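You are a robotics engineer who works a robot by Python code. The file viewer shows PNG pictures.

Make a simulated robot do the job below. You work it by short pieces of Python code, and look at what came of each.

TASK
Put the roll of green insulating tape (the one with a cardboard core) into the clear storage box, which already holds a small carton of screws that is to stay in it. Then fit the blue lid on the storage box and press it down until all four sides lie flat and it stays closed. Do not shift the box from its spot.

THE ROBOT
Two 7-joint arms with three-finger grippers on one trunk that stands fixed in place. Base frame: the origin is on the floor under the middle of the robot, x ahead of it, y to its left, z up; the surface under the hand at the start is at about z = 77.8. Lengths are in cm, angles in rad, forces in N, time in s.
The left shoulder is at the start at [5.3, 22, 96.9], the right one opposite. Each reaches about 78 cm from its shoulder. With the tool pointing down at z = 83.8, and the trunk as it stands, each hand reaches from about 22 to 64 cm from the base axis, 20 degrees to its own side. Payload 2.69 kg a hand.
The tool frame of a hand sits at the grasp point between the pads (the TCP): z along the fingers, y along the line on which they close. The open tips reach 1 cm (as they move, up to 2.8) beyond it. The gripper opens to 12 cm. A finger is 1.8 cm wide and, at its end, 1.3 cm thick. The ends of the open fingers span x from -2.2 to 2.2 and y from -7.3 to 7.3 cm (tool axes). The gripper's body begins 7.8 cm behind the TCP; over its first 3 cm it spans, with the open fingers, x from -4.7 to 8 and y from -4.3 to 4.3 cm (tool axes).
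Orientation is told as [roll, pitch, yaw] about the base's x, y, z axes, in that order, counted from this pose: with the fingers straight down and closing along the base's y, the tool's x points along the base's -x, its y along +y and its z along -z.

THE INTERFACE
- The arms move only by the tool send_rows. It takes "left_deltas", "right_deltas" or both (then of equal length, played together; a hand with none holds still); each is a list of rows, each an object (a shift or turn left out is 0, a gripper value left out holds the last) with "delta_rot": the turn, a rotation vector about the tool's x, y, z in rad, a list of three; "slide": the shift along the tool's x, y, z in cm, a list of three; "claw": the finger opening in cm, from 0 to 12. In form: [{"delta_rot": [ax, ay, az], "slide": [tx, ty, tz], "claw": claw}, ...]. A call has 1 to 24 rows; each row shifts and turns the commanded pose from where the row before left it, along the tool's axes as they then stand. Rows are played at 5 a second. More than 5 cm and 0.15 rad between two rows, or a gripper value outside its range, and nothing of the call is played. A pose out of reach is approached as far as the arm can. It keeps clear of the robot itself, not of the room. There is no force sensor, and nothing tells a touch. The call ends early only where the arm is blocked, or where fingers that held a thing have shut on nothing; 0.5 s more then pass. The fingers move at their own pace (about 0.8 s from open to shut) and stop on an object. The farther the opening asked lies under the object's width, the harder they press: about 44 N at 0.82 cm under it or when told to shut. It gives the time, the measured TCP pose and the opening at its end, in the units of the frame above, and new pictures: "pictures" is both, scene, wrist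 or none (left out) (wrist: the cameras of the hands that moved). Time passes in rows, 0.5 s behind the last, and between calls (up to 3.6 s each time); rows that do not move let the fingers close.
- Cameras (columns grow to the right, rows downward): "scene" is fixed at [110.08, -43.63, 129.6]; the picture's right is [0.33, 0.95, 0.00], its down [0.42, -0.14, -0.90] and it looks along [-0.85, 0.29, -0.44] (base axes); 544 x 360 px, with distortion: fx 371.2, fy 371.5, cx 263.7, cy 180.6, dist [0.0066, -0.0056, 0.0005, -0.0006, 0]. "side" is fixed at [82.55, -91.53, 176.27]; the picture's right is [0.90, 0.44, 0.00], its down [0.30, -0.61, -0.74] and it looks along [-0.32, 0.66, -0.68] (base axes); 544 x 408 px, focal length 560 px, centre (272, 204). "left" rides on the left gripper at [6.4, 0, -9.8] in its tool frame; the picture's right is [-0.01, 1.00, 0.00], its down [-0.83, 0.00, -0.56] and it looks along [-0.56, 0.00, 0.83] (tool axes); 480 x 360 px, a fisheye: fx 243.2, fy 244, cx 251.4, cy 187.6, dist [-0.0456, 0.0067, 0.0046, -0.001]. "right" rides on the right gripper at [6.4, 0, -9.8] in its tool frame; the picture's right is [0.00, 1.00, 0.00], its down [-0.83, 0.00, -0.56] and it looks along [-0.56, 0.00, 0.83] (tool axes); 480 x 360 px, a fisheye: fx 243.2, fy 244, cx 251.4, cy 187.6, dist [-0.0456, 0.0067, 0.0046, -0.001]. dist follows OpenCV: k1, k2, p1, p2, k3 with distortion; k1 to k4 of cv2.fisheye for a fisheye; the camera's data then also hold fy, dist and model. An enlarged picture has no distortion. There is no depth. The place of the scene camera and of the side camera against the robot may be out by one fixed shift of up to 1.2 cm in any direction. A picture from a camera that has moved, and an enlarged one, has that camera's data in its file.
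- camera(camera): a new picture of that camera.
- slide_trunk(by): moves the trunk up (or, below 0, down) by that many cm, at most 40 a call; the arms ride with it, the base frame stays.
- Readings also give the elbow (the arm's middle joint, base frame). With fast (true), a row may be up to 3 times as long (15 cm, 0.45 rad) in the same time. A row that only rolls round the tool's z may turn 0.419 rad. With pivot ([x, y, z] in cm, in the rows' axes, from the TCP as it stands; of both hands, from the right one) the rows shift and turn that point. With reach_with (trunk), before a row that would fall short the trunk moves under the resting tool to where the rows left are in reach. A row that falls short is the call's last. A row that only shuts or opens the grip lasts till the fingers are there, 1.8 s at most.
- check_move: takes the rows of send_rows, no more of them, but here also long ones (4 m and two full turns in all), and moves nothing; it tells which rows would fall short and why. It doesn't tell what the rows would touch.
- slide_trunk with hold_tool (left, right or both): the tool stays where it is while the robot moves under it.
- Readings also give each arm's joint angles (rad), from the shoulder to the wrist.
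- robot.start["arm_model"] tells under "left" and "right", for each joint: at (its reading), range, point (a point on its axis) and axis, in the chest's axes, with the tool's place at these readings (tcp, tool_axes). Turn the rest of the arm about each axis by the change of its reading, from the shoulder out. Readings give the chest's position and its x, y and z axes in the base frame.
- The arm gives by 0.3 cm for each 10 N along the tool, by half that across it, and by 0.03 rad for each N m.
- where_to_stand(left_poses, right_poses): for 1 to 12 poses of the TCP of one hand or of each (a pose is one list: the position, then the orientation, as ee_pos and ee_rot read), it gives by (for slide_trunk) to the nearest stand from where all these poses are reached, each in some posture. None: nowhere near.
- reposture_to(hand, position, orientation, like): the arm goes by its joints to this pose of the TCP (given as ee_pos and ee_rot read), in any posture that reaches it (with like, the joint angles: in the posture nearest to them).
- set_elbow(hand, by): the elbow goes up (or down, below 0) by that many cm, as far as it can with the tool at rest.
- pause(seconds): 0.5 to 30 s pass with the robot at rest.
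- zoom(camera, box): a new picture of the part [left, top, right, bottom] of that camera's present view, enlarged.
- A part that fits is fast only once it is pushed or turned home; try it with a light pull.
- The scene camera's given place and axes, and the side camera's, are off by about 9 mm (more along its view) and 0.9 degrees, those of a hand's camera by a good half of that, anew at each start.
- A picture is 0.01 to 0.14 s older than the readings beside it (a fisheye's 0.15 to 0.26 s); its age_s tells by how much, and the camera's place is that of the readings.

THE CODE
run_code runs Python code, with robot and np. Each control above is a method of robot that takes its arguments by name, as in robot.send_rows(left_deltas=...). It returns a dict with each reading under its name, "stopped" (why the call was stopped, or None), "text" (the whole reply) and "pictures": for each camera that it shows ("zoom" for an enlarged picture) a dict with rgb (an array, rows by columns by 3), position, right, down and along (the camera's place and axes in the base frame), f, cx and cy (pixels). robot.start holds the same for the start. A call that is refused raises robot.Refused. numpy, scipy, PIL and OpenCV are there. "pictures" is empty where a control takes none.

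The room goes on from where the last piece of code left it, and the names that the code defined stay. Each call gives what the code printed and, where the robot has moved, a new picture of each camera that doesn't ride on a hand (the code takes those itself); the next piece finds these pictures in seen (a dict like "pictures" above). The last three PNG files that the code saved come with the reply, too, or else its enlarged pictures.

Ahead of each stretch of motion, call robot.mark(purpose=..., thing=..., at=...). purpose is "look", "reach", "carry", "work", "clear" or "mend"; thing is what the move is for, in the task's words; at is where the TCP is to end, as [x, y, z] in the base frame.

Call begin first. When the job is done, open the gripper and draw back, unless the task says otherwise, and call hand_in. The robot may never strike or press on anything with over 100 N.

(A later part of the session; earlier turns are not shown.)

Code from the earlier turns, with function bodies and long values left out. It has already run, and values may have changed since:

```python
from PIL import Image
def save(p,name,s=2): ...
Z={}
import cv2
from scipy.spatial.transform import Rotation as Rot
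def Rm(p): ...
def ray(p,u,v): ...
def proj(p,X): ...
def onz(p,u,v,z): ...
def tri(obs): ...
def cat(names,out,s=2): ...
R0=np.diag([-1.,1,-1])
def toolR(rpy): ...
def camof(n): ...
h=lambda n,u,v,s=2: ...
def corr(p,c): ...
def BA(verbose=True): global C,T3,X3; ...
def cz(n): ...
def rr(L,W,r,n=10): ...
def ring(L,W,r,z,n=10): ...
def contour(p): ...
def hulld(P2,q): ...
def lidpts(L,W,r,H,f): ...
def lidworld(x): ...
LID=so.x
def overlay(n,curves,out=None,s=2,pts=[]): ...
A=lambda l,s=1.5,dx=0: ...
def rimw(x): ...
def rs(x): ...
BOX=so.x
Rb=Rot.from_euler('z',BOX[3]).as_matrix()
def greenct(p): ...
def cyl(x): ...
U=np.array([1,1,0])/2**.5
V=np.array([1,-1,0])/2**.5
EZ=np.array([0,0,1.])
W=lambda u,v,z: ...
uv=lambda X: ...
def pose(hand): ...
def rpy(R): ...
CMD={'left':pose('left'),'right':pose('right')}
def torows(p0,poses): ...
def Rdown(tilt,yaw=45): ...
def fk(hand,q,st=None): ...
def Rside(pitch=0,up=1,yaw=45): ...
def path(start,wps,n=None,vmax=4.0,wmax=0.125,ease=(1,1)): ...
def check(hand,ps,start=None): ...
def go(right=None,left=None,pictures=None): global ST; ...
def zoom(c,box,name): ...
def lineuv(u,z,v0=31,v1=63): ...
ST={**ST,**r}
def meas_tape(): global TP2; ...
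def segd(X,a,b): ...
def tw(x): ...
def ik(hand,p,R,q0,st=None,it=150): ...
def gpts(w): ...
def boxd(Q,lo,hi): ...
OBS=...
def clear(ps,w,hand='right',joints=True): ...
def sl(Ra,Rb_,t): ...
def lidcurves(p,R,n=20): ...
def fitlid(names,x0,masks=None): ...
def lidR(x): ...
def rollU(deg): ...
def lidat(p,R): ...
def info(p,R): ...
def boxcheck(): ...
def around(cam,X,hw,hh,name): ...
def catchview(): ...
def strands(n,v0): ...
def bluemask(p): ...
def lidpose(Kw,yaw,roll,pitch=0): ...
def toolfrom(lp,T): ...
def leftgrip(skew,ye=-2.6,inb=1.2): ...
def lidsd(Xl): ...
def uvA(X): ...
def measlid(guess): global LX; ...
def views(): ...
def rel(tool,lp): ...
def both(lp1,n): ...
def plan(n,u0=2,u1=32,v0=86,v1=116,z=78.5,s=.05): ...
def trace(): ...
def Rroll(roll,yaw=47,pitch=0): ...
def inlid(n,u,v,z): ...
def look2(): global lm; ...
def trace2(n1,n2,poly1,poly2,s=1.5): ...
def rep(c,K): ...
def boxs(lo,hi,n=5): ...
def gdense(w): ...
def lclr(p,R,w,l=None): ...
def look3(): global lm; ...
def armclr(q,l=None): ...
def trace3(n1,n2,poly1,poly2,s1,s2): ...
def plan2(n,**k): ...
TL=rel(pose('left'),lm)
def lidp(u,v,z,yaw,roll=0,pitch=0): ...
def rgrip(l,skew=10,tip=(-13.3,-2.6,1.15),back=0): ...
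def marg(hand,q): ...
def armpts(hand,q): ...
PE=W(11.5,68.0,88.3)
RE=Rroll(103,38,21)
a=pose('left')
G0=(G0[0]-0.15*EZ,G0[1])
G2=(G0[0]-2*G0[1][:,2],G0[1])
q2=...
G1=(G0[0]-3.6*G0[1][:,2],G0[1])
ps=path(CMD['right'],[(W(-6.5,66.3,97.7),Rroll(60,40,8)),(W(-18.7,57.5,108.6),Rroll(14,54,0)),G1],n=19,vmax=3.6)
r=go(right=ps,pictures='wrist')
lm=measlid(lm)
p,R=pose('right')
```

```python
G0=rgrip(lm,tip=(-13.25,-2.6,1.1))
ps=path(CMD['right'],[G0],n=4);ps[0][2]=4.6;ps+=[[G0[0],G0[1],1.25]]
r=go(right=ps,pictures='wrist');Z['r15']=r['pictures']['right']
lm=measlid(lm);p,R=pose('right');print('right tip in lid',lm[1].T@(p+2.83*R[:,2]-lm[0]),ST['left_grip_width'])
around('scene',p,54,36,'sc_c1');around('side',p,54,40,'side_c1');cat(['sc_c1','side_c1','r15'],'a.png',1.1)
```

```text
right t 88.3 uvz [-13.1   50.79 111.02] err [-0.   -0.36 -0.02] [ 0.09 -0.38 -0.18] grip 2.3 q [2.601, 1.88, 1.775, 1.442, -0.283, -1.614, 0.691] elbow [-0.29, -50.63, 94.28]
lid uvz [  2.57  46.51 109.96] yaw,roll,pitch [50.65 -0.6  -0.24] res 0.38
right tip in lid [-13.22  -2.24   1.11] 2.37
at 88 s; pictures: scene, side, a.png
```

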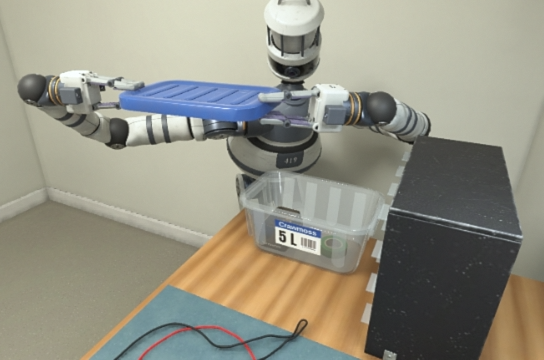

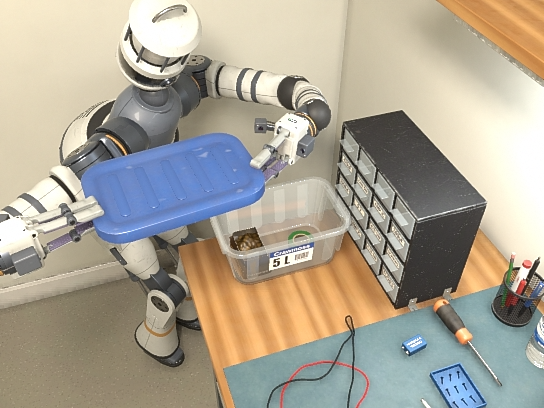

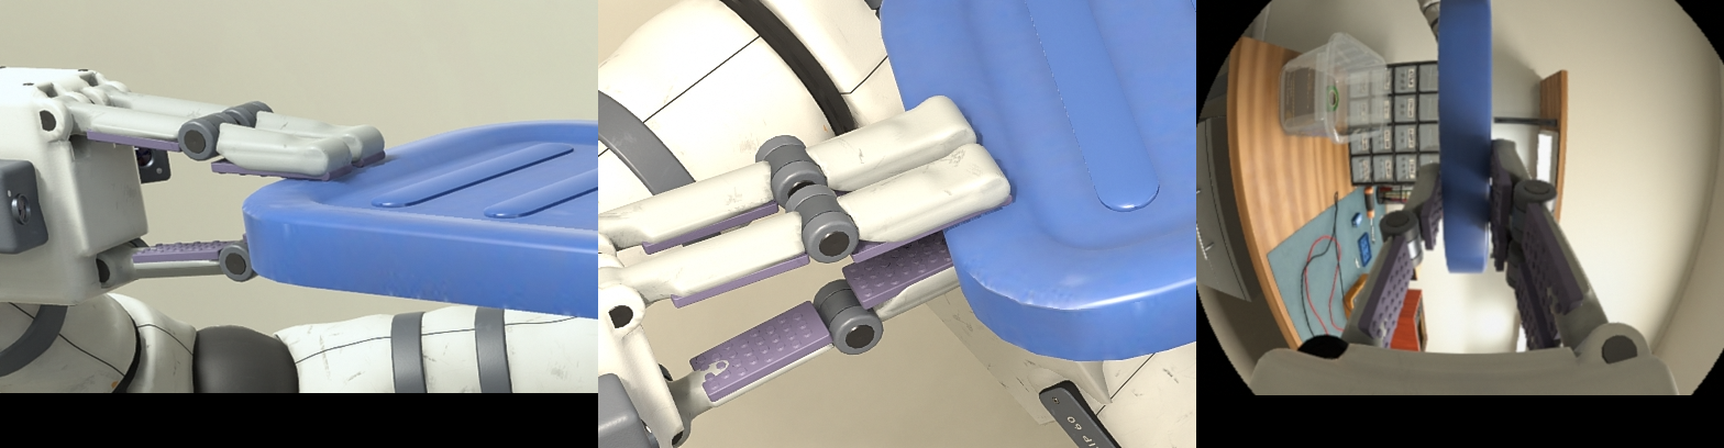

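```python
print(BOX,LID)
rim=ring(*BOX[4:7],0)@Rb.T+BOX[:3]
def ov(n,curves,s=1):
    p=cz(n);im=cv2.resize(np.asarray(p['rgb']).astype(np.uint8),None,fx=s,fy=s,interpolation=cv2.INTER_CUBIC)
    cols=[(255,0,0),(0,160,0),(255,0,255),(255,200,0),(0,200,255)]
    for i,c in enumerate(curves):
        c=np.vstack([c,c[:1]]);d=np.r_[0,np.cumsum(np.linalg.norm(np.diff(c,axis=0),axis=1))];t=np.arange(0,d[-1],.5);c=np.stack([np.interp(t,d,c[:,k]) for k in range(3)],1)
        for q in proj(p,c)*s-.5:
            if np.abs(q).max()<5000:cv2.circle(im,(int(round(q[0]*16)),int(round(q[1]*16))),16,cols[i%5],-1,cv2.LINE_AA,4)
    return im
for cam,pre,hh,f in(('scene','sc',30,'a.png'),('side','side',34,'b.png')):
    ims=[]
    for k,(x,y) in enumerate([(-9,7),(9,7),(-9,-7),(9,-7)]):
        n=pre+'_rim%d'%k;around(cam,BOX[:3]+Rb@np.array([x,y,-1]),45,hh,n);ims.append(ov(n,[rim],1.5)[:600,:800])
    h=min(i.shape[0] for i in ims);w=min(i.shape[1] for i in ims);ims=[i[:h,:w] for i in ims]
    Image.fromarray(np.vstack([np.hstack(ims[:2]),np.hstack(ims[2:])])).save(f)
```

```text
[ 45.95 -10.76  90.89   0.79  28.84  19.07   4.31   0.75] [ 51.02 -32.62  78.01   0.79  -0.02  -0.    29.82  19.87   4.94   2.26   0.07]
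at 88 s; pictures: a.png, b.png
```

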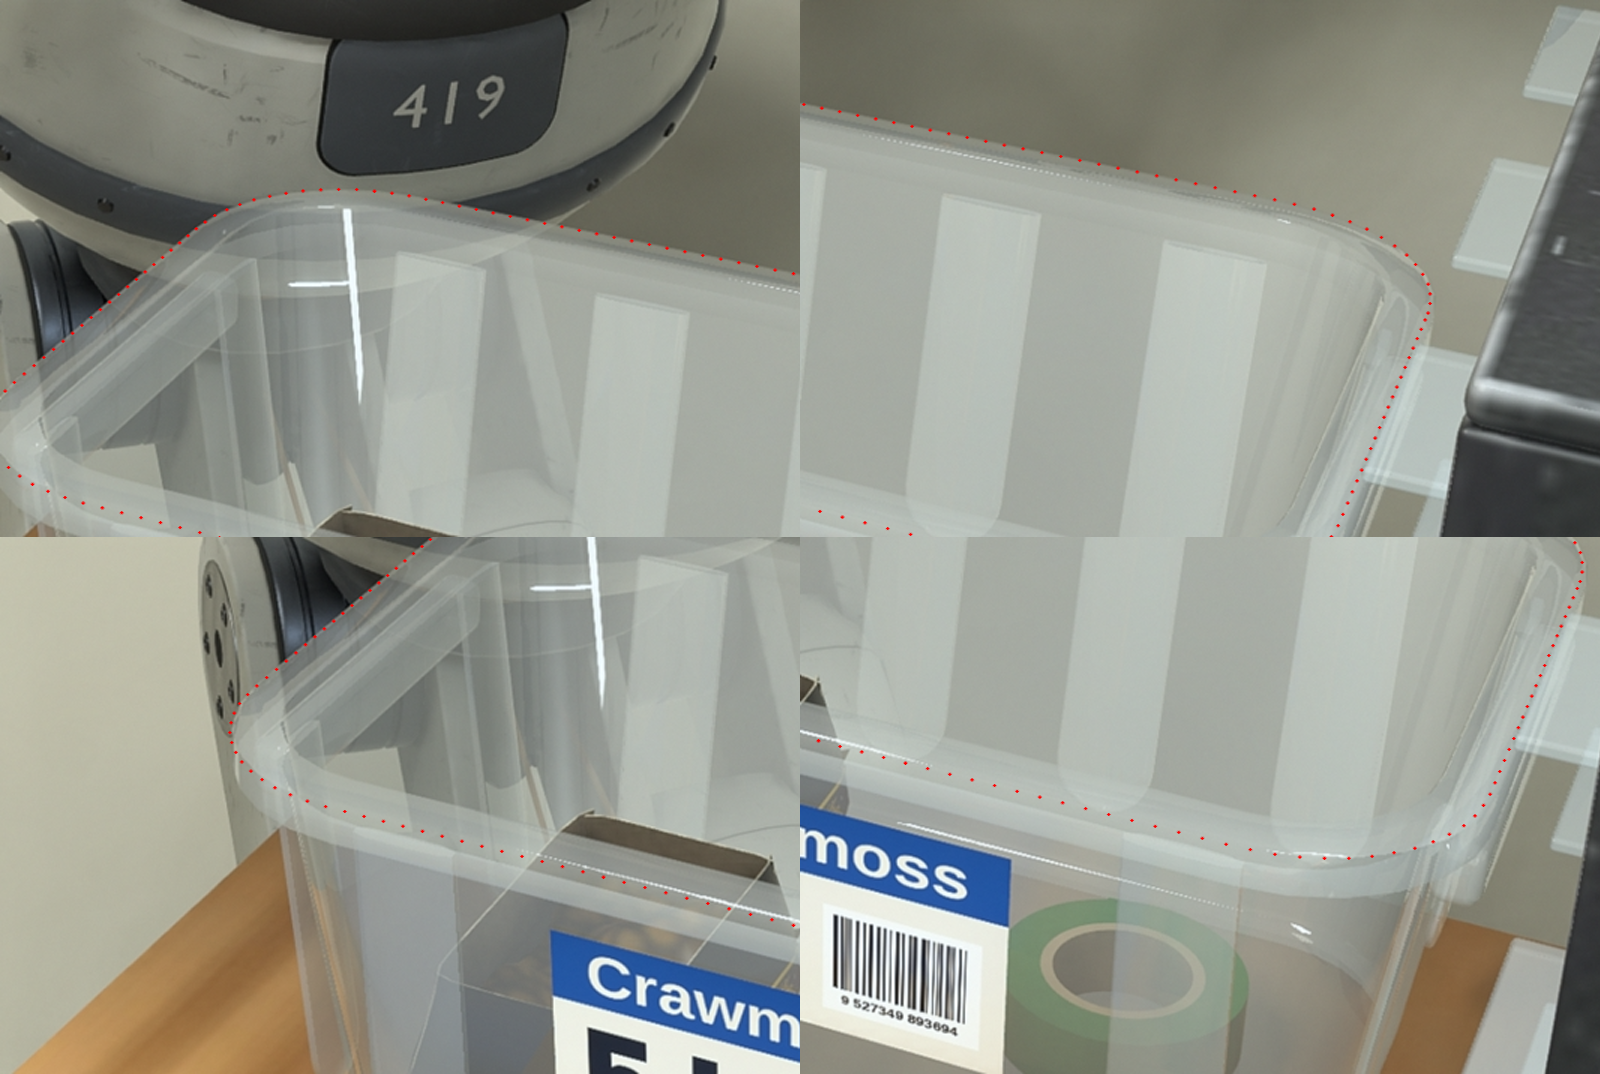

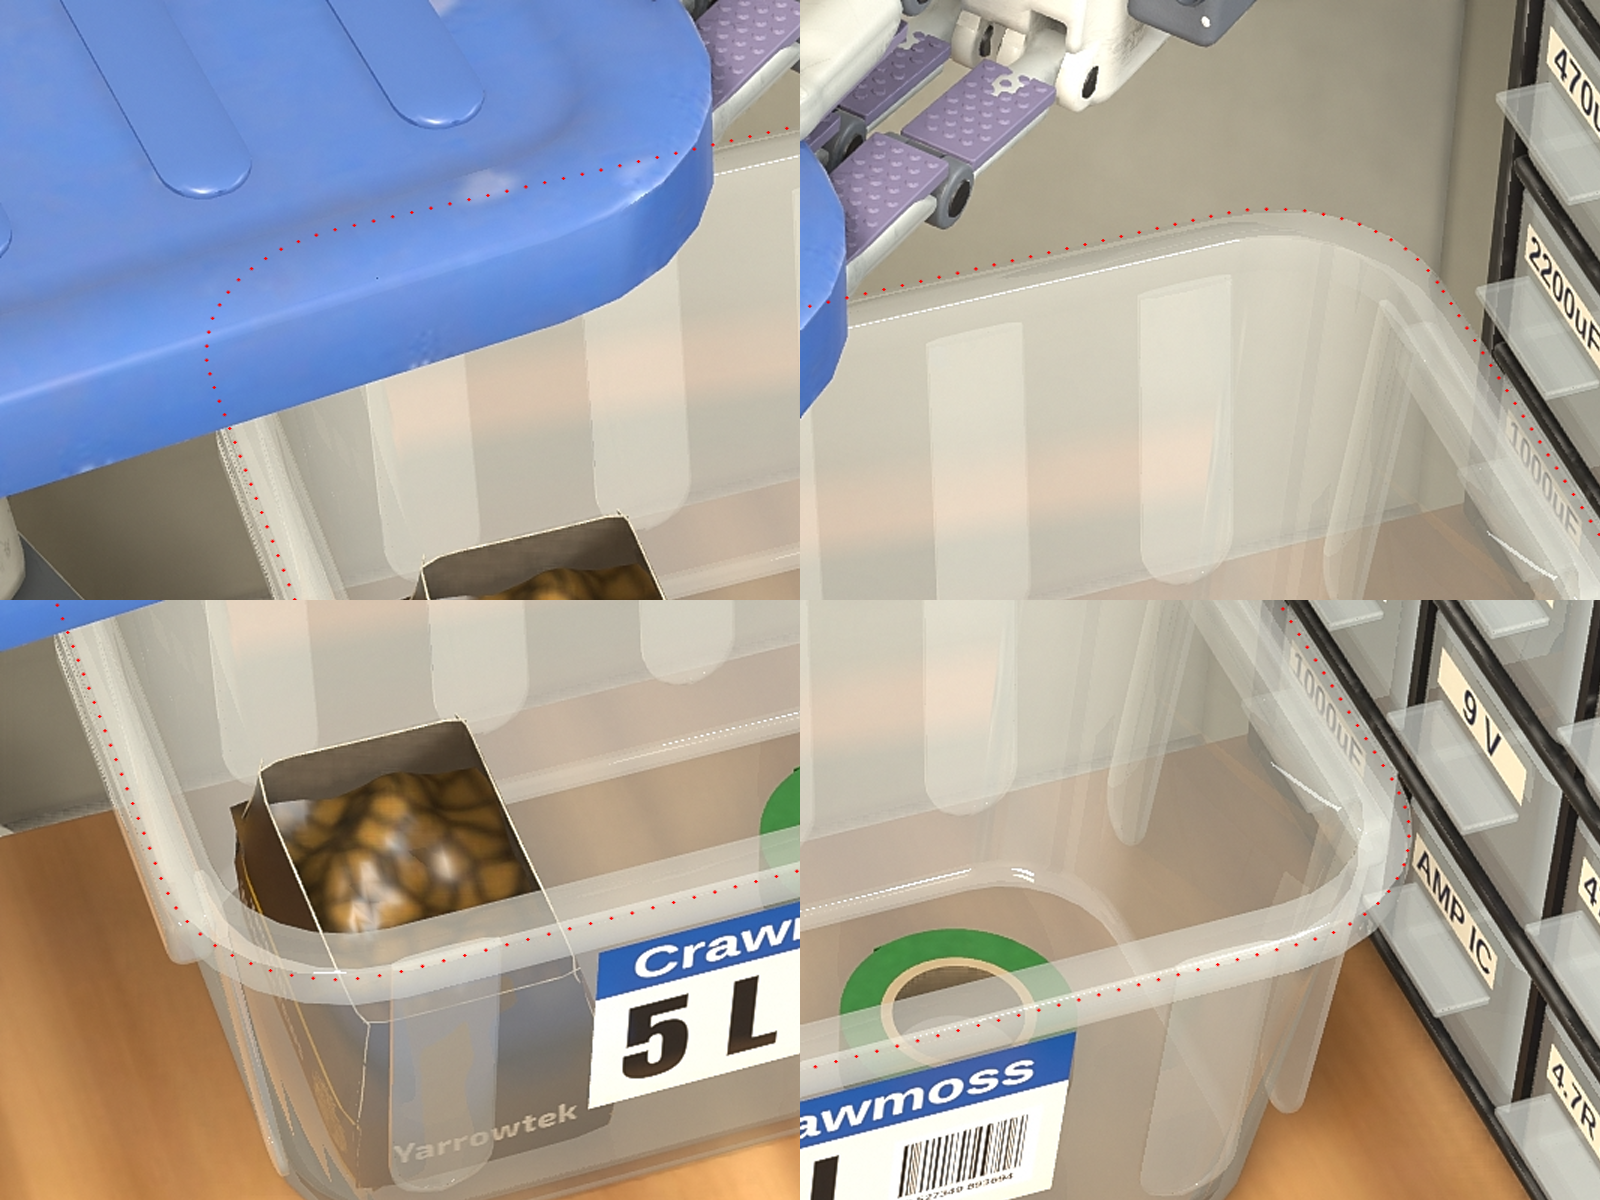

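```python
PLH=W(28,23,104);RLH=Rot.from_euler('x',-30,degrees=True).as_matrix()@R0
robot.mark(purpose='clear',thing='blue lid',at=[float(x) for x in PLH])
go(left=[[CMD['left'][0],CMD['left'][1],7.0]])
lm=measlid(lm);p,R=pose('right');print('right tip in lid',lm[1].T@(p+2.83*R[:,2]-lm[0]),ST['right_grip_width']);a=pose('left');print('left clr',lclr(*a,7,lm),'left tip in lid',lm[1].T@(a[0]+2.6*a[1][:,2]-lm[0]))
```

```text
left t 89.3 uvz [ 18.63  47.24 111.26] err [-0.02  0.11  0.16] [-0.29 -0.06 -0.16] grip 7.03 q [2.084, 0.117, 1.962, 1.23, -0.559, -0.604, 0.663] elbow [34.38, 22.64, 99.7]
lid uvz [  2.5   46.56 109.2 ] yaw,roll,pitch [50.62 -1.37  2.44] res 0.36
right tip in lid [-13.2   -2.22   1.14] 2.3
left clr 0.5969753230114243 left tip in lid [13.77 -3.84  2.75]
at 89 s; pictures: scene, side, 467_zoom.png, 468_zoom.png
```

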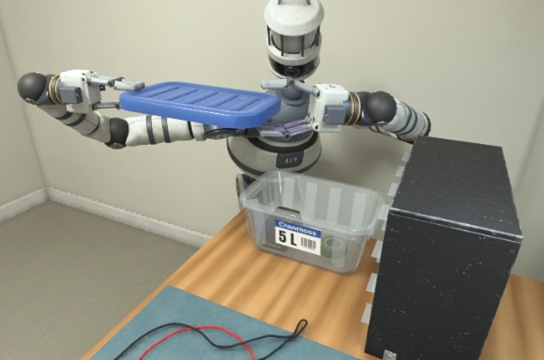

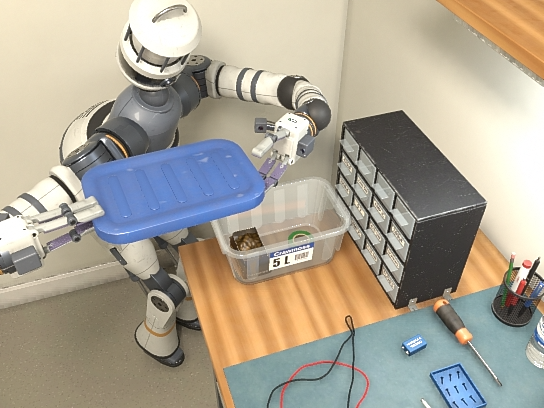

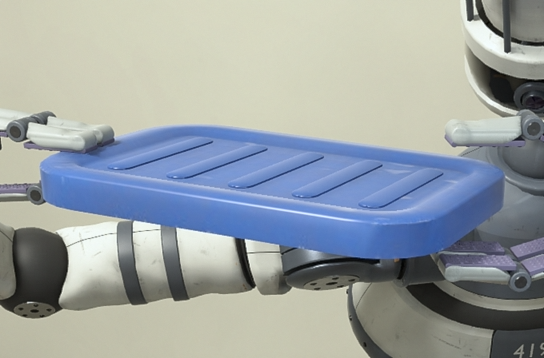

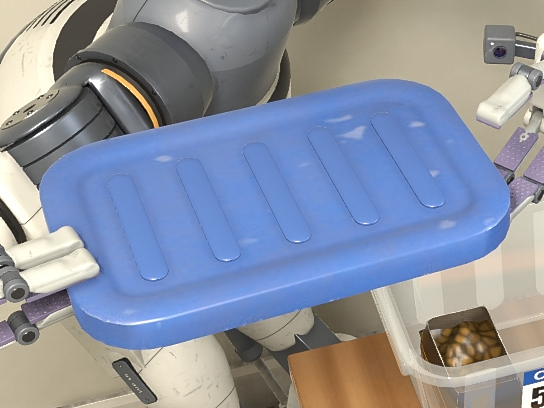

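```python
TR=rel(pose('right'),lm)
LA=lidp(25.1,40.1,94.3,45.07,0,4.5)
a=CMD['left']
PLH=W(27,22,104)
lps=path(a,[(a[0]-5*a[1][:,2]-.5*EZ-1*V,sl(a[1],RLH,.1) if 0 else Rot.from_rotvec(.1*Rot.from_matrix(RLH@a[1].T).as_rotvec()).as_matrix()@a[1]),(PLH,RLH)],n=11);lps[5][2]=0.0
rps=[[*CMD['right'],None]]*2+path(CMD['right'],[toolfrom(lidp(19,41.3,100.5,46.3,-.3,4),TR),toolfrom(LA,TR)],n=13,vmax=2.5)
lps+=[[lps[-1][0],lps[-1][1],None]]*(len(rps)-len(lps))
check('left',lps);check('right',rps)
q1,q2=np.array(ST['left_joint angles']),np.array(ST['right_joint angles'])
for a,b in zip(lps,rps):
    q1,e1=ik('left',a[0],a[1],q1);q2,e2=ik('right',b[0],b[1],q2);l=(b[0]+b[1]@TR[0],b[1]@TR[1])
    XL=uvA(gdense(7)@a[1].T+a[0]);XR=uvA(gdense(2.3)@b[1].T+b[0])
    print(uv(l[0]),'Lcab %.1f %.1f Llid %.1f | Rbox %.1f'%(boxd(XL,*OBS['cab']),boxd(uvA(armpts('left',q1)),*OBS['cab']),lclr(a[0],a[1],7,l),boxd(XR,*OBS['box'])),q1,q2,round(e1+e2,2))
```

```text
15 rows; max step 3.62 0.158
every row is in reach
15 rows; max step 2.76 0.014
every row is in reach
[  2.49  46.86 109.44] Lcab 3.4 6.0 Llid 1.3 | Rbox 26.7 [ 2.1   0.16  1.94  1.27 -0.56 -0.61  0.69] [ 2.6   1.87  1.78  1.43 -0.29 -1.63  0.69] 0.0
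[  2.49  46.86 109.44] Lcab 3.0 6.5 Llid 1.9 | Rbox 26.7 [ 2.12  0.26  1.92  1.35 -0.56 -0.65  0.74] [ 2.6   1.87  1.78  1.43 -0.29 -1.63  0.69] 0.01
[  3.06  46.63 109.27] Lcab 4.3 8.4 Llid 3.8 | Rbox 26.2 [ 2.18  0.37  1.88  1.42 -0.57 -0.72  0.8 ] [ 2.6   1.88  1.77  1.46 -0.29 -1.6   0.69] 0.01
[  4.74  45.96 108.69] Lcab 4.9 11.0 Llid 3.6 | Rbox 24.6 [ 2.25  0.47  1.83  1.47 -0.59 -0.81  0.86] [ 2.6   1.91  1.75  1.56 -0.29 -1.52  0.69] 0.0
[  7.15  45.05 107.71] Lcab 5.3 13.9 Llid 2.6 | Rbox 22.3 [ 2.32  0.55  1.79  1.52 -0.61 -0.9   0.92] [ 2.59  1.95  1.72  1.69 -0.29 -1.41  0.69] 0.0
[  9.48  44.21 106.6 ] Lcab 6.4 16.8 Llid 2.1 | Rbox 20.0 [ 2.4   0.61  1.75  1.57 -0.64 -1.    0.98] [ 2.58  1.98  1.69  1.81 -0.3  -1.31  0.68] 0.0
[ 11.74  43.44 105.37] Lcab 7.2 19.5 Llid 2.0 | Rbox 17.6 [ 2.49  0.66  1.71  1.62 -0.67 -1.11  1.04] [ 2.57  2.    1.65  1.91 -0.32 -1.21  0.67] 0.0
[ 13.93  42.74 104.04] Lcab 9.0 21.9 Llid 2.4 | Rbox 15.3 [ 2.57  0.68  1.67  1.67 -0.7  -1.21  1.11] [ 2.56  2.01  1.61  2.01 -0.34 -1.11  0.66] 0.0
[ 16.05  42.11 102.63] Lcab 11.1 23.9 Llid 3.7 | Rbox 13.0 [ 2.66  0.68  1.63  1.73 -0.73 -1.31  1.18] [ 2.55  2.02  1.56  2.09 -0.35 -1.02  0.64] 0.0
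[ 18.1   41.54 101.17] Lcab 12.5 25.0 Llid 4.7 | Rbox 10.8 [ 2.71  0.66  1.62  1.76 -0.74 -1.37  1.23] [ 2.54  2.01  1.52  2.16 -0.37 -0.92  0.61] 0.0
[20.08 41.03 99.62] Lcab 13.0 25.4 Llid 5.2 | Rbox 8.7 [ 2.73  0.65  1.61  1.77 -0.75 -1.39  1.25] [ 2.52  2.    1.46  2.23 -0.39 -0.83  0.59] 0.0
[21.99 40.62 97.82] Lcab 13.0 25.4 Llid 5.9 | Rbox 6.5 [ 2.73  0.65  1.61  1.77 -0.75 -1.39  1.25] [ 2.51  1.98  1.39  2.28 -0.41 -0.73  0.54] 0.0
[23.74 40.31 95.9 ] Lcab 13.0 25.4 Llid 7.1 | Rbox 4.5 [ 2.73  0.65  1.61  1.77 -0.75 -1.39  1.25] [ 2.5   1.95  1.31  2.31 -0.42 -0.64  0.48] 0.0
[24.76 40.15 94.7 ] Lcab 13.0 25.4 Llid 7.9 | Rbox 3.3 [ 2.73  0.65  1.61  1.77 -0.75 -1.39  1.25] [ 2.5   1.93  1.25  2.33 -0.42 -0.59  0.44] 0.0
[25.1 40.1 94.3] Lcab 13.0 25.4 Llid 8.2 | Rbox 2.9 [ 2.73  0.65  1.61  1.77 -0.75 -1.39  1.25] [ 2.5   1.92  1.23  2.33 -0.42 -0.57  0.42] 0.0
at 89 s; pictures: scene, side
```

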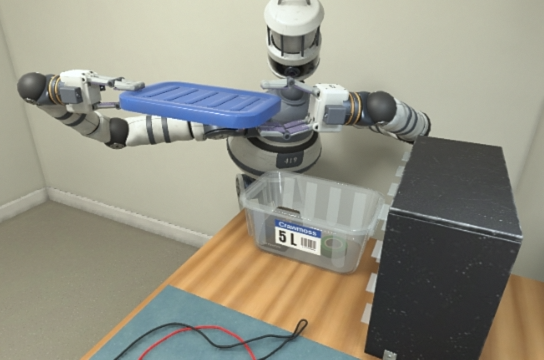

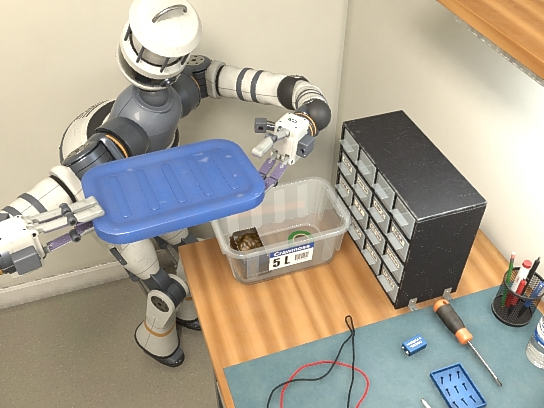

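```python
LA=lidp(24.9,40.2,94.3,45.07,0,4.5)
a=CMD['left']
lps=path(a,[(a[0]-5*a[1][:,2]-.5*EZ-1*V,Rot.from_rotvec(.1*Rot.from_matrix(RLH@a[1].T).as_rotvec()).as_matrix()@a[1]),(PLH,RLH)],n=12);lps[5][2]=0.0
rps=[[*CMD['right'],None]]*3+path(CMD['right'],[toolfrom(lidp(19,41.3,100.5,46.3,-.3,4),TR),toolfrom(LA,TR)],n=14,vmax=2.5)
lps+=[[lps[-1][0],lps[-1][1],None]]*(len(rps)-len(lps))
check('left',lps);check('right',rps)
print([round(lclr(a[0],a[1],7,(b[0]+b[1]@TR[0],b[1]@TR[1])),1) for a,b in zip(lps,rps)])
robot.mark(purpose='carry',thing='blue lid',at=[float(x) for x in toolfrom(lidp(24.9,40.1,91.2,45.07,0,5),TR)[0]])
r=go(right=rps,left=lps,pictures='wrist');Z['r15']=r['pictures']['right'];Z['l15']=r['pictures']['left'];cat(['r15','l15'],'b.png',1.6)
p,R=pose('right');lm=measlid((p+R@TR[0],R@TR[1]));print('right tip in lid',lm[1].T@(p+2.83*R[:,2]-lm[0]),ST['right_grip_width'])
Image.fromarray(ov('sc_lid3',[rim]+lidcurves(*lm),2.5)).save('a.png');Image.fromarray(ov('side_lid3',[rim]+lidcurves(*lm),2.5)).save('c.png')
```

```text
17 rows; max step 3.35 0.143
every row is in reach
17 rows; max step 2.53 0.013
every row is in reach
[np.float64(1.2), np.float64(1.7), np.float64(3.9), np.float64(4.7), np.float64(4.4), np.float64(3.4), np.float64(2.8), np.float64(2.5), np.float64(2.7), np.float64(3.9), np.float64(4.8), np.float64(5.1), np.float64(5.3), np.float64(6.1), np.float64(7.2), np.float64(8.0), np.float64(8.2)]
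right t 93.1 uvz [ 9.17 42.91 96.56] err [ 0.12 -0.01 -0.03] [-0.36 -0.15 -0.44] grip 2.3 q [2.487, 1.929, 1.239, 2.339, -0.422, -0.56, 0.419] elbow [-1.14, -50.02, 92.82]
left t 93.1 uvz [ 26.95  22.   104.2 ] err [-0.05 -0.    0.2 ] [-0.25  0.17  0.11] grip 0.0 q [2.733, 0.653, 1.606, 1.765, -0.742, -1.386, 1.244] elbow [24.43, 37.66, 113.19]
lid uvz [24.91 40.22 94.01] yaw,roll,pitch [44.7  -0.52  5.01] res 0.34
right tip in lid [-13.1   -2.31   1.27] 2.3
at 93 s; pictures: scene, side, b.png, a.png, c.png
```

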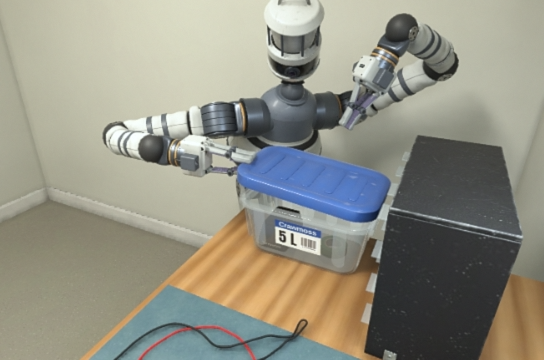

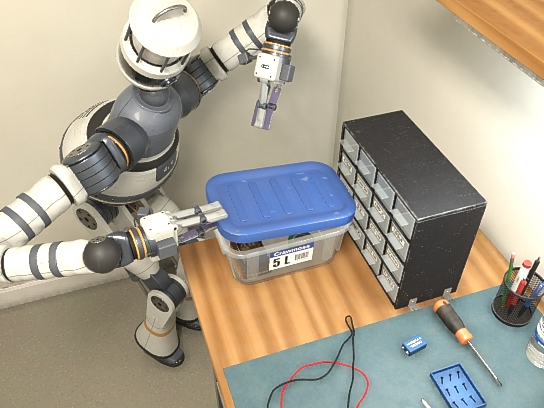

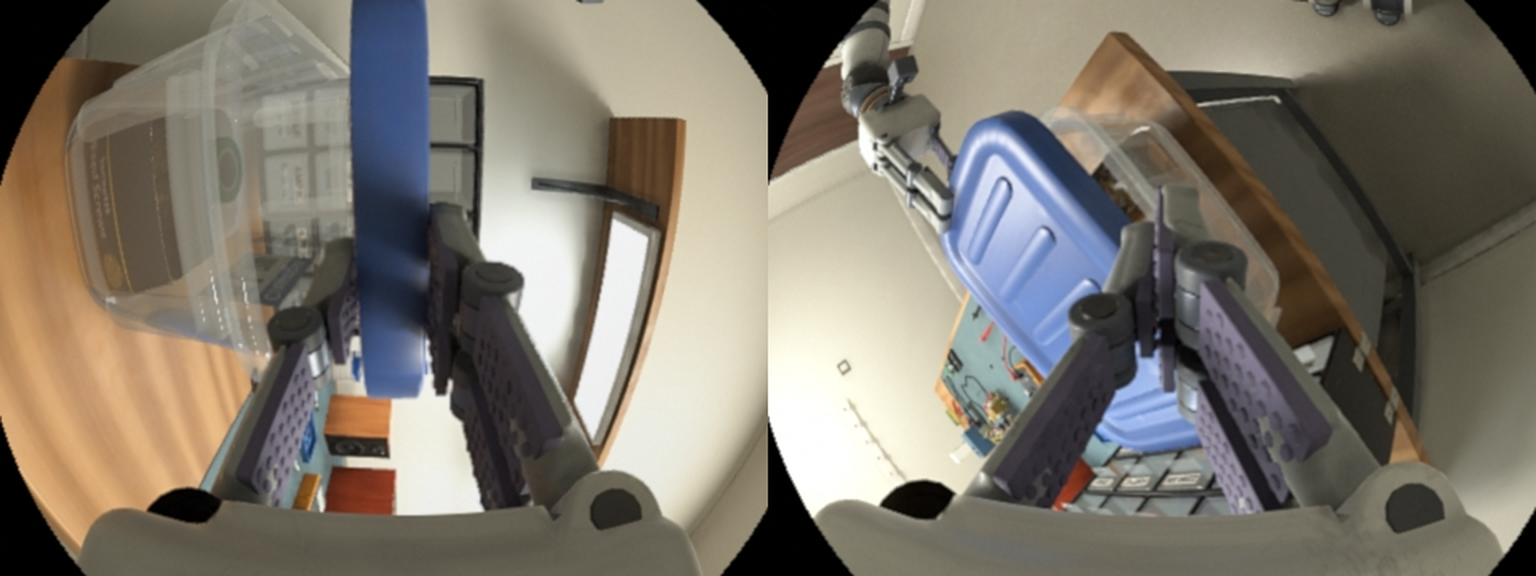

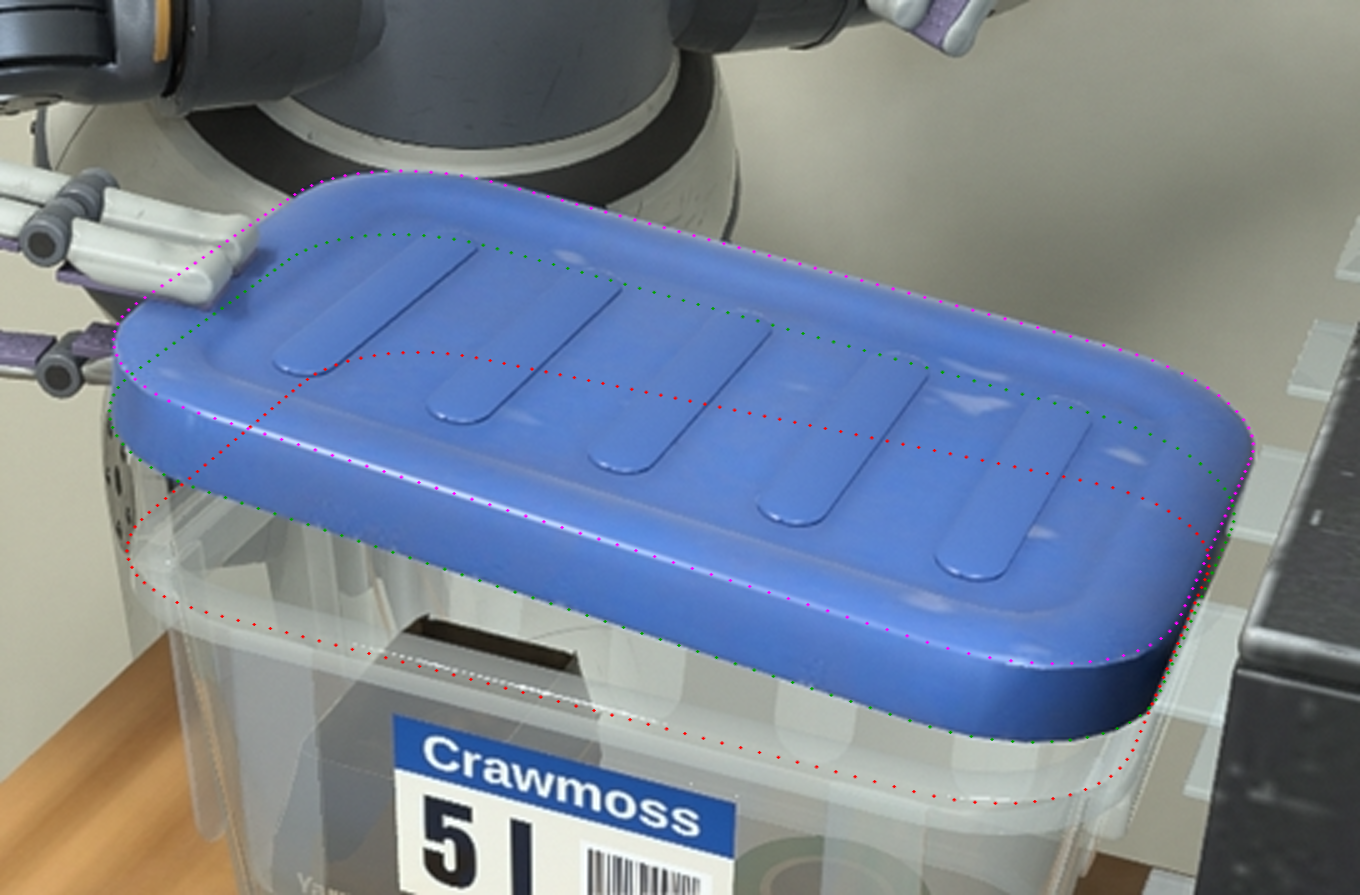

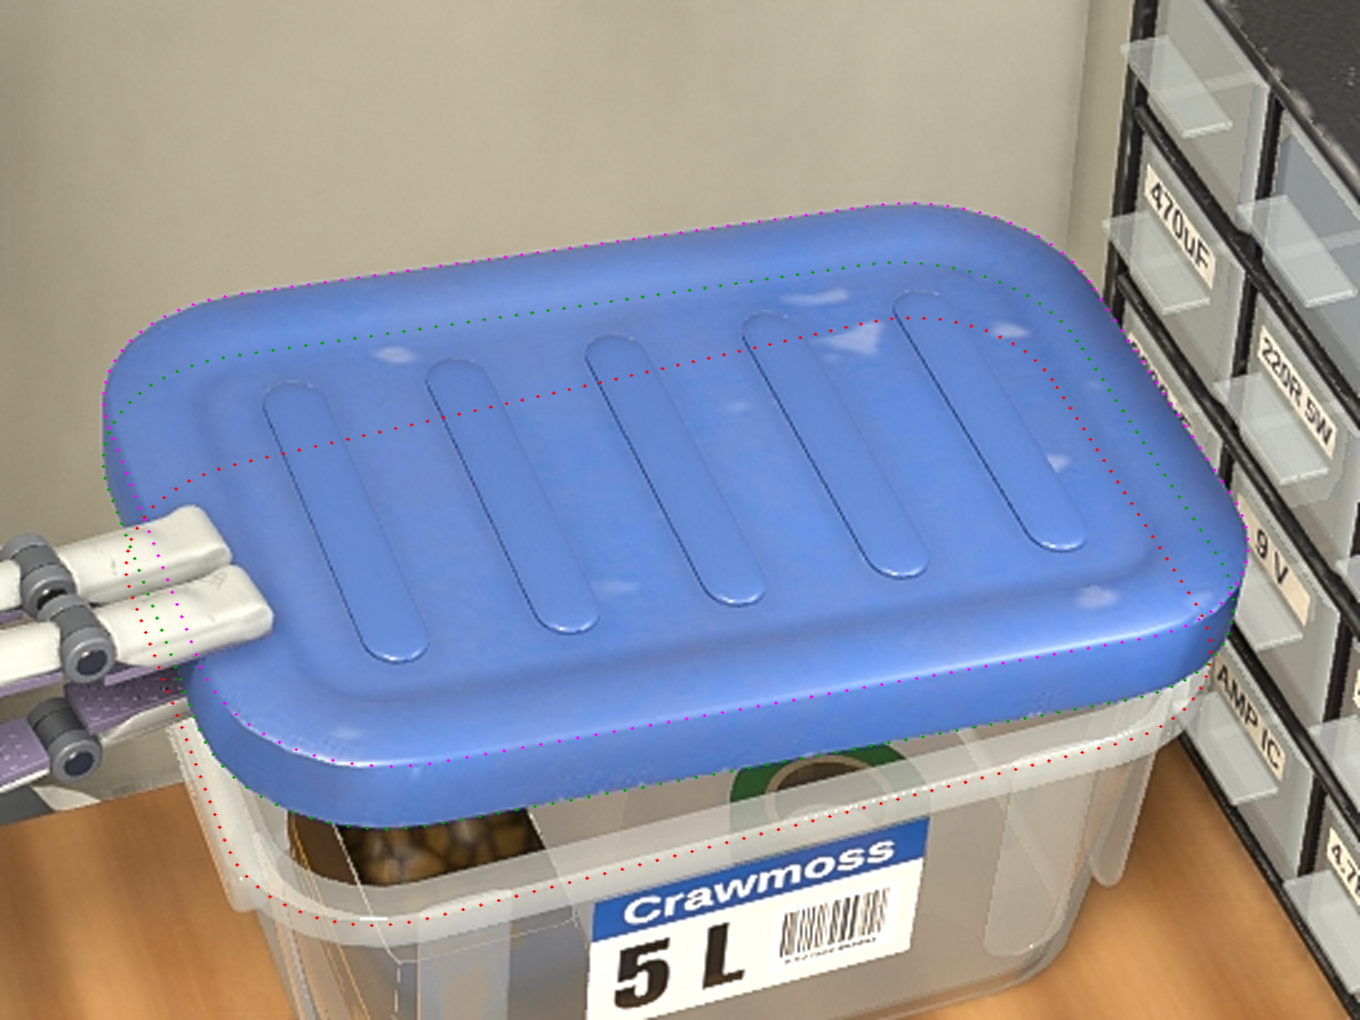

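```python
cv=[rim]+lidcurves(*lm)
zoom('left',[110,50,260,162],'l_a');zoom('left',[190,180,340,292],'l_b')
zoom('right',[110,0,270,120],'r_a');zoom('right',[110,150,270,270],'r_b')
ims=[ov(n,cv,1.7) for n in('l_a','l_b','r_a','r_b')];h=min(i.shape[0] for i in ims);w=min(i.shape[1] for i in ims);ims=[i[:h,:w] for i in ims]
Image.fromarray(np.vstack([np.hstack(ims[:2]),np.hstack(ims[2:])])).save('a.png')
```

```text
at 93 s; pictures: a.png
```

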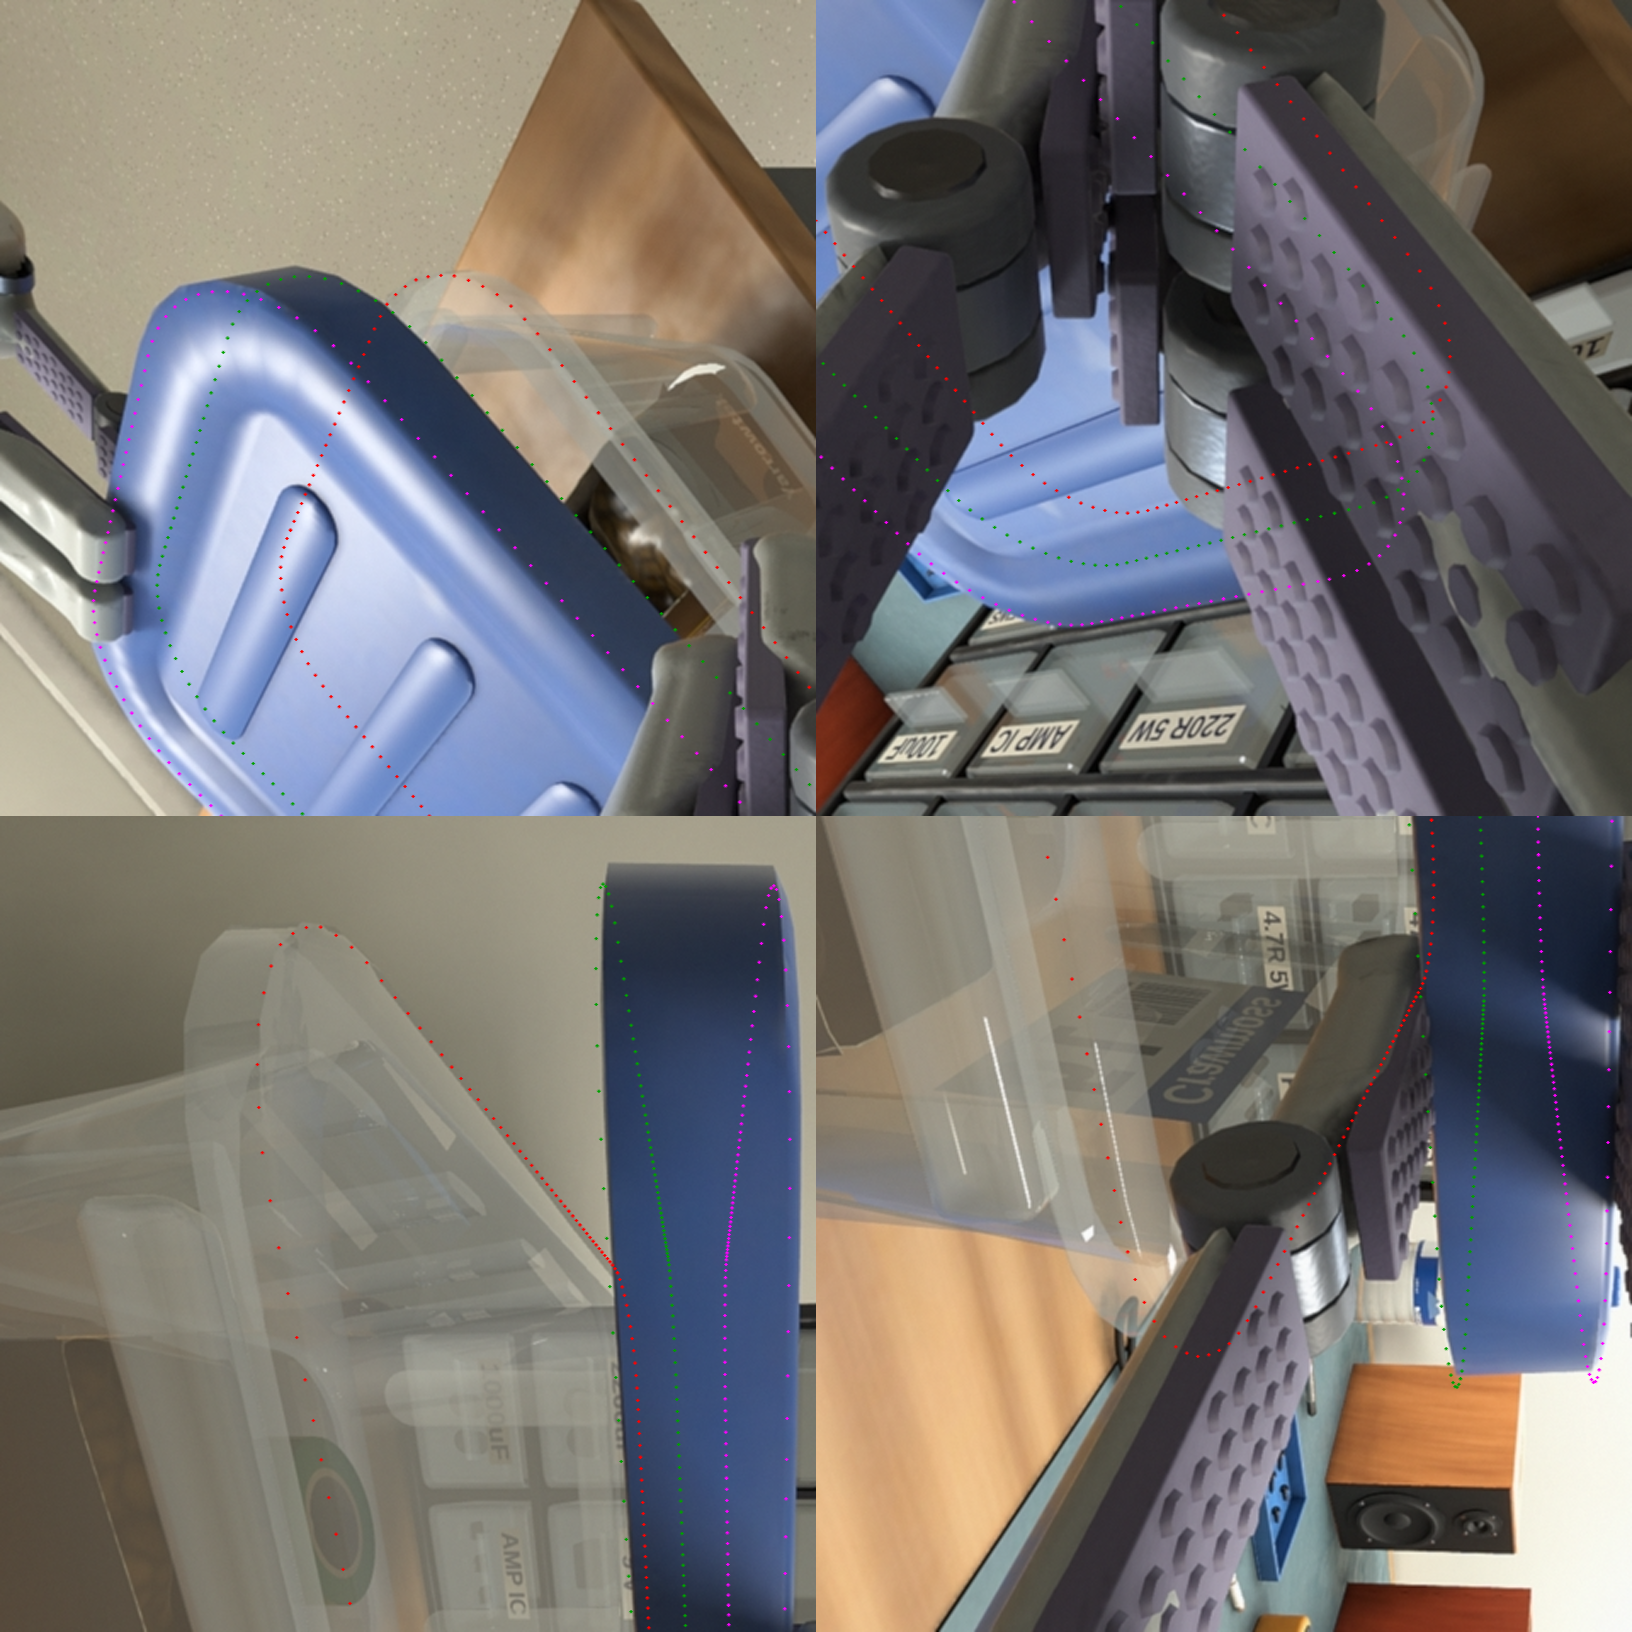

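```python
def lidmove(tgt,n):
    dR=tgt[1]@lm[1].T;p,R=pose('right');pn=tgt[0]+dR@(p-lm[0])
    return path(CMD['right'],[(CMD['right'][0]+pn-p,dR@CMD['right'][1])],n=n)
def look4(guess=None):
    global lm
    lm=measlid(guess or lm);p,R=pose('right');print('right tip in lid',lm[1].T@(p+2.83*R[:,2]-lm[0]),ST['right_grip_width'])
    print('skirt mid near,far,+v,-v',uvA(np.array([[-14.91,0,0],[14.91,0,0],[0,-9.93,0],[0,9.93,0]])@lm[1].T+lm[0]).tolist().__repr__() if 0 else uvA(np.array([[-14.91,0,0],[14.91,0,0],[0,-9.93,0],[0,9.93,0]])@lm[1].T+lm[0]))
    lab=np.array([X3[k] for k in['lab1','lab2','lab3','lab4']])
    around('scene',BOX[:3]+Rb@np.array([-9,-7,-1]),48,32,'sc_e1');around('scene',BOX[:3]+Rb@np.array([8,-7,-1]),48,32,'sc_e2')
    ims=[ov(n,[rim,lab],1.6) for n in('sc_e1','sc_e2')];h=min(i.shape[0] for i in ims);Image.fromarray(np.hstack([i[:h] for i in ims])).save('a.png')
    Z['r15']=robot.camera(camera='right')['pictures']['right'];Z['l15']=robot.camera(camera='left')['pictures']['left'];cat(['r15','l15'],'b.png',1.6)
LB=lidp(25.03,40.14,91.45,45.07,0,4.8)
ps=lidmove(LB,5);check('right',ps)
go(right=ps);look4(LB)
```

```text
5 rows; max step 0.96 0.004
every row is in reach
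right t 94.5 uvz [ 9.33 42.96 93.98] err [0.16 0.01 0.03] [-0.74 -0.39 -0.25] grip 2.3 q [2.515, 1.934, 1.114, 2.323, -0.382, -0.559, 0.284] elbow [-1.42, -50.07, 92.04]
lid uvz [25.03 40.21 91.48] yaw,roll,pitch [45.13 -0.46  4.88] res 0.44
right tip in lid [-13.07  -2.25   1.25] 2.3
skirt mid near,far,+v,-v [[10.18 40.24 92.75]
 [39.89 40.17 90.21]
 [25.06 50.14 91.56]
 [25.   30.28 91.4 ]]
at 95 s; pictures: scene, side, a.png, b.png
```

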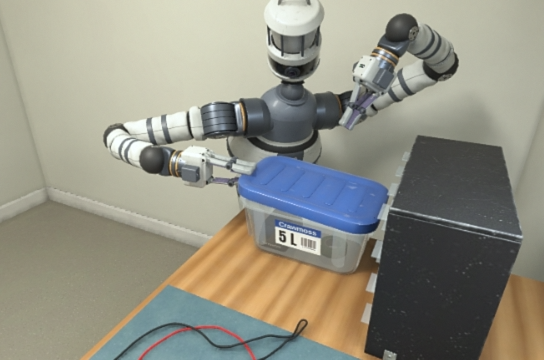

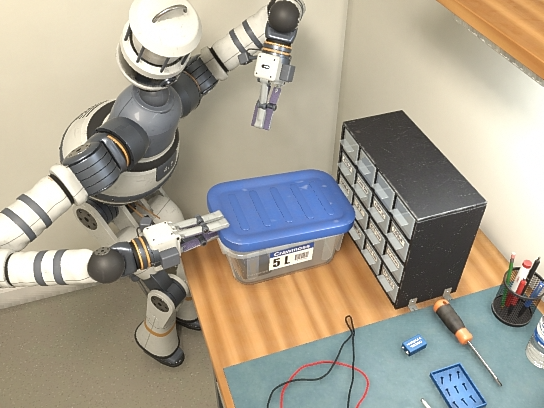

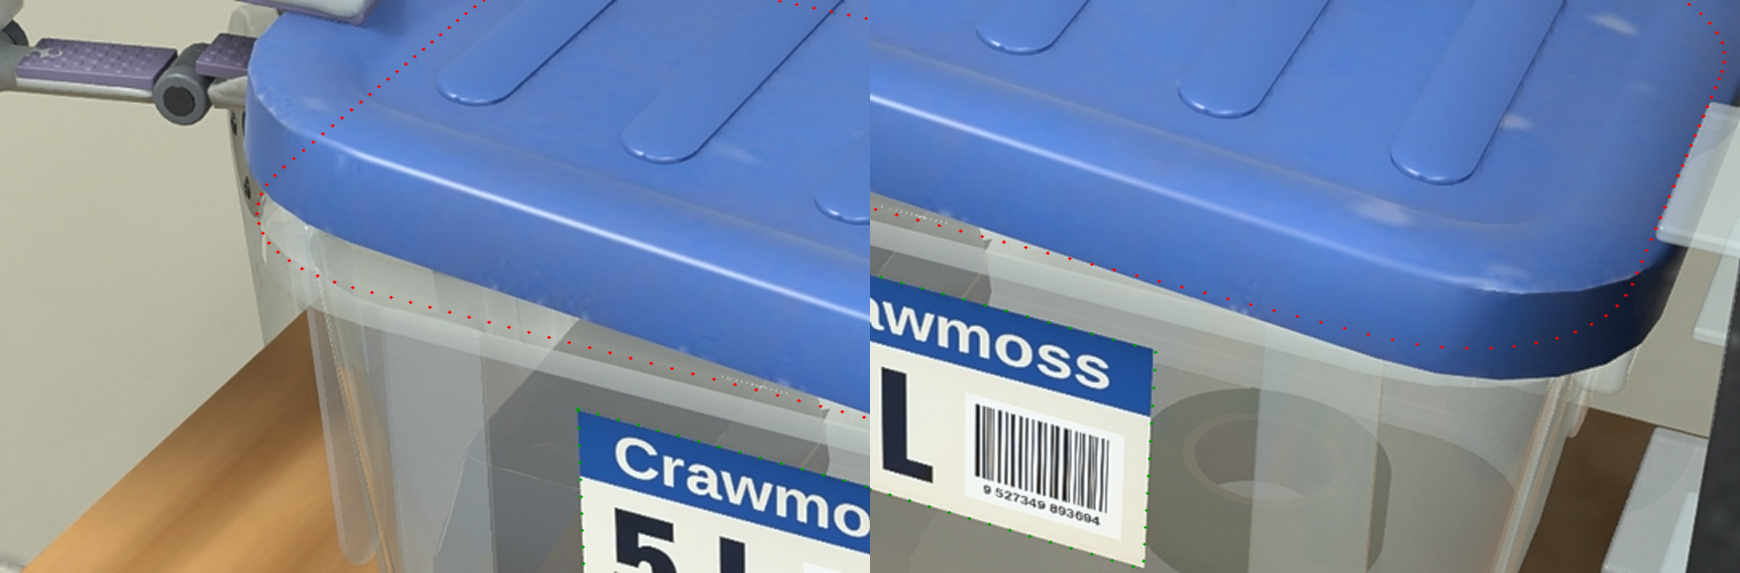

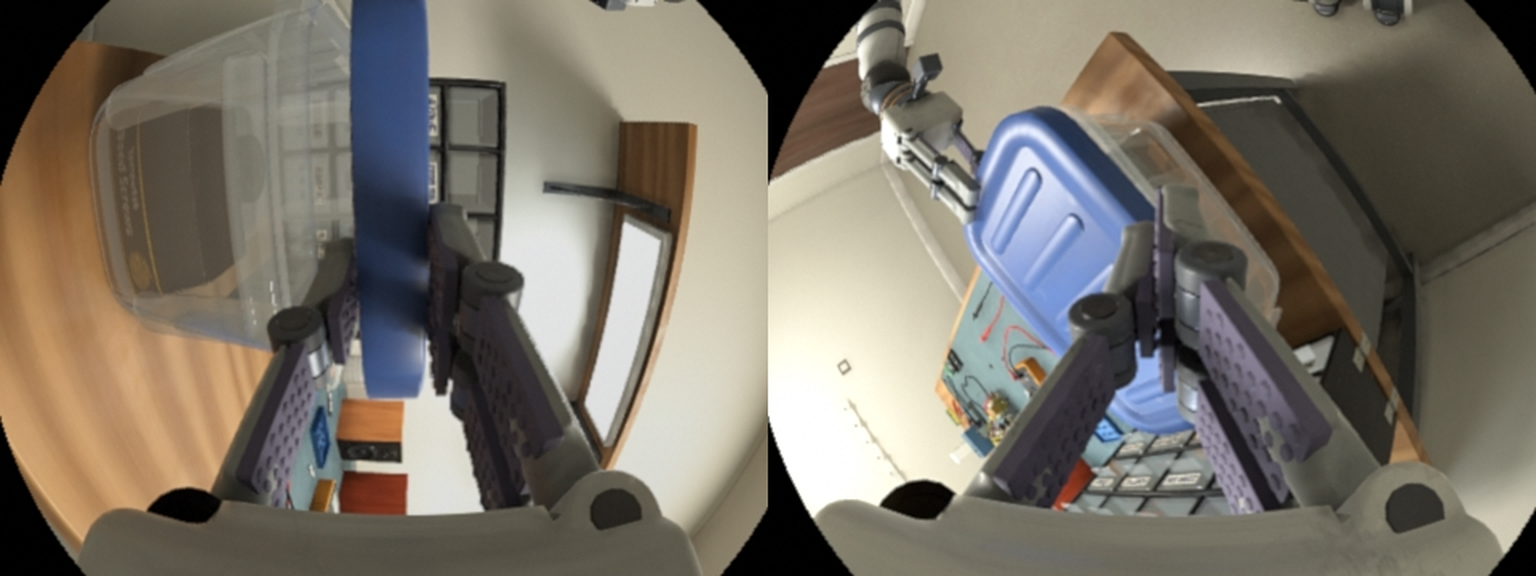

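```python
p,R=CMD['right'];PW=p-4*U
robot.mark(purpose='clear',thing='blue lid',at=[float(x) for x in PW])
ps=[[p+.05*EZ,R,2.95]]+[[p+.05*EZ,R,None]]*2+path((p+.05*EZ,R),[(PW,R)],n=7)
go(right=ps);look4(lidp(24.9,40.1,90.2,45.07,0,0))
```

```text
right t 97.3 uvz [ 5.27 42.94 93.94] err [ 0.09 -0.01 -0.01] [-0.3  -0.56 -0.26] grip 2.92 q [2.489, 2.08, 1.185, 2.307, -0.384, -0.724, 0.288] elbow [-4.98, -48.5, 91.12]
lid uvz [24.98 40.15 89.4 ] yaw,roll,pitch [45.17 -0.31  0.24] res 0.5
right tip in lid [-16.95  -2.27   4.36] 2.92
skirt mid near,far,+v,-v [[10.07 40.2  89.46]
 [39.89 40.11 89.34]
 [25.01 50.08 89.45]
 [24.95 30.22 89.35]]
at 97 s; pictures: scene, side, a.png, b.png
```

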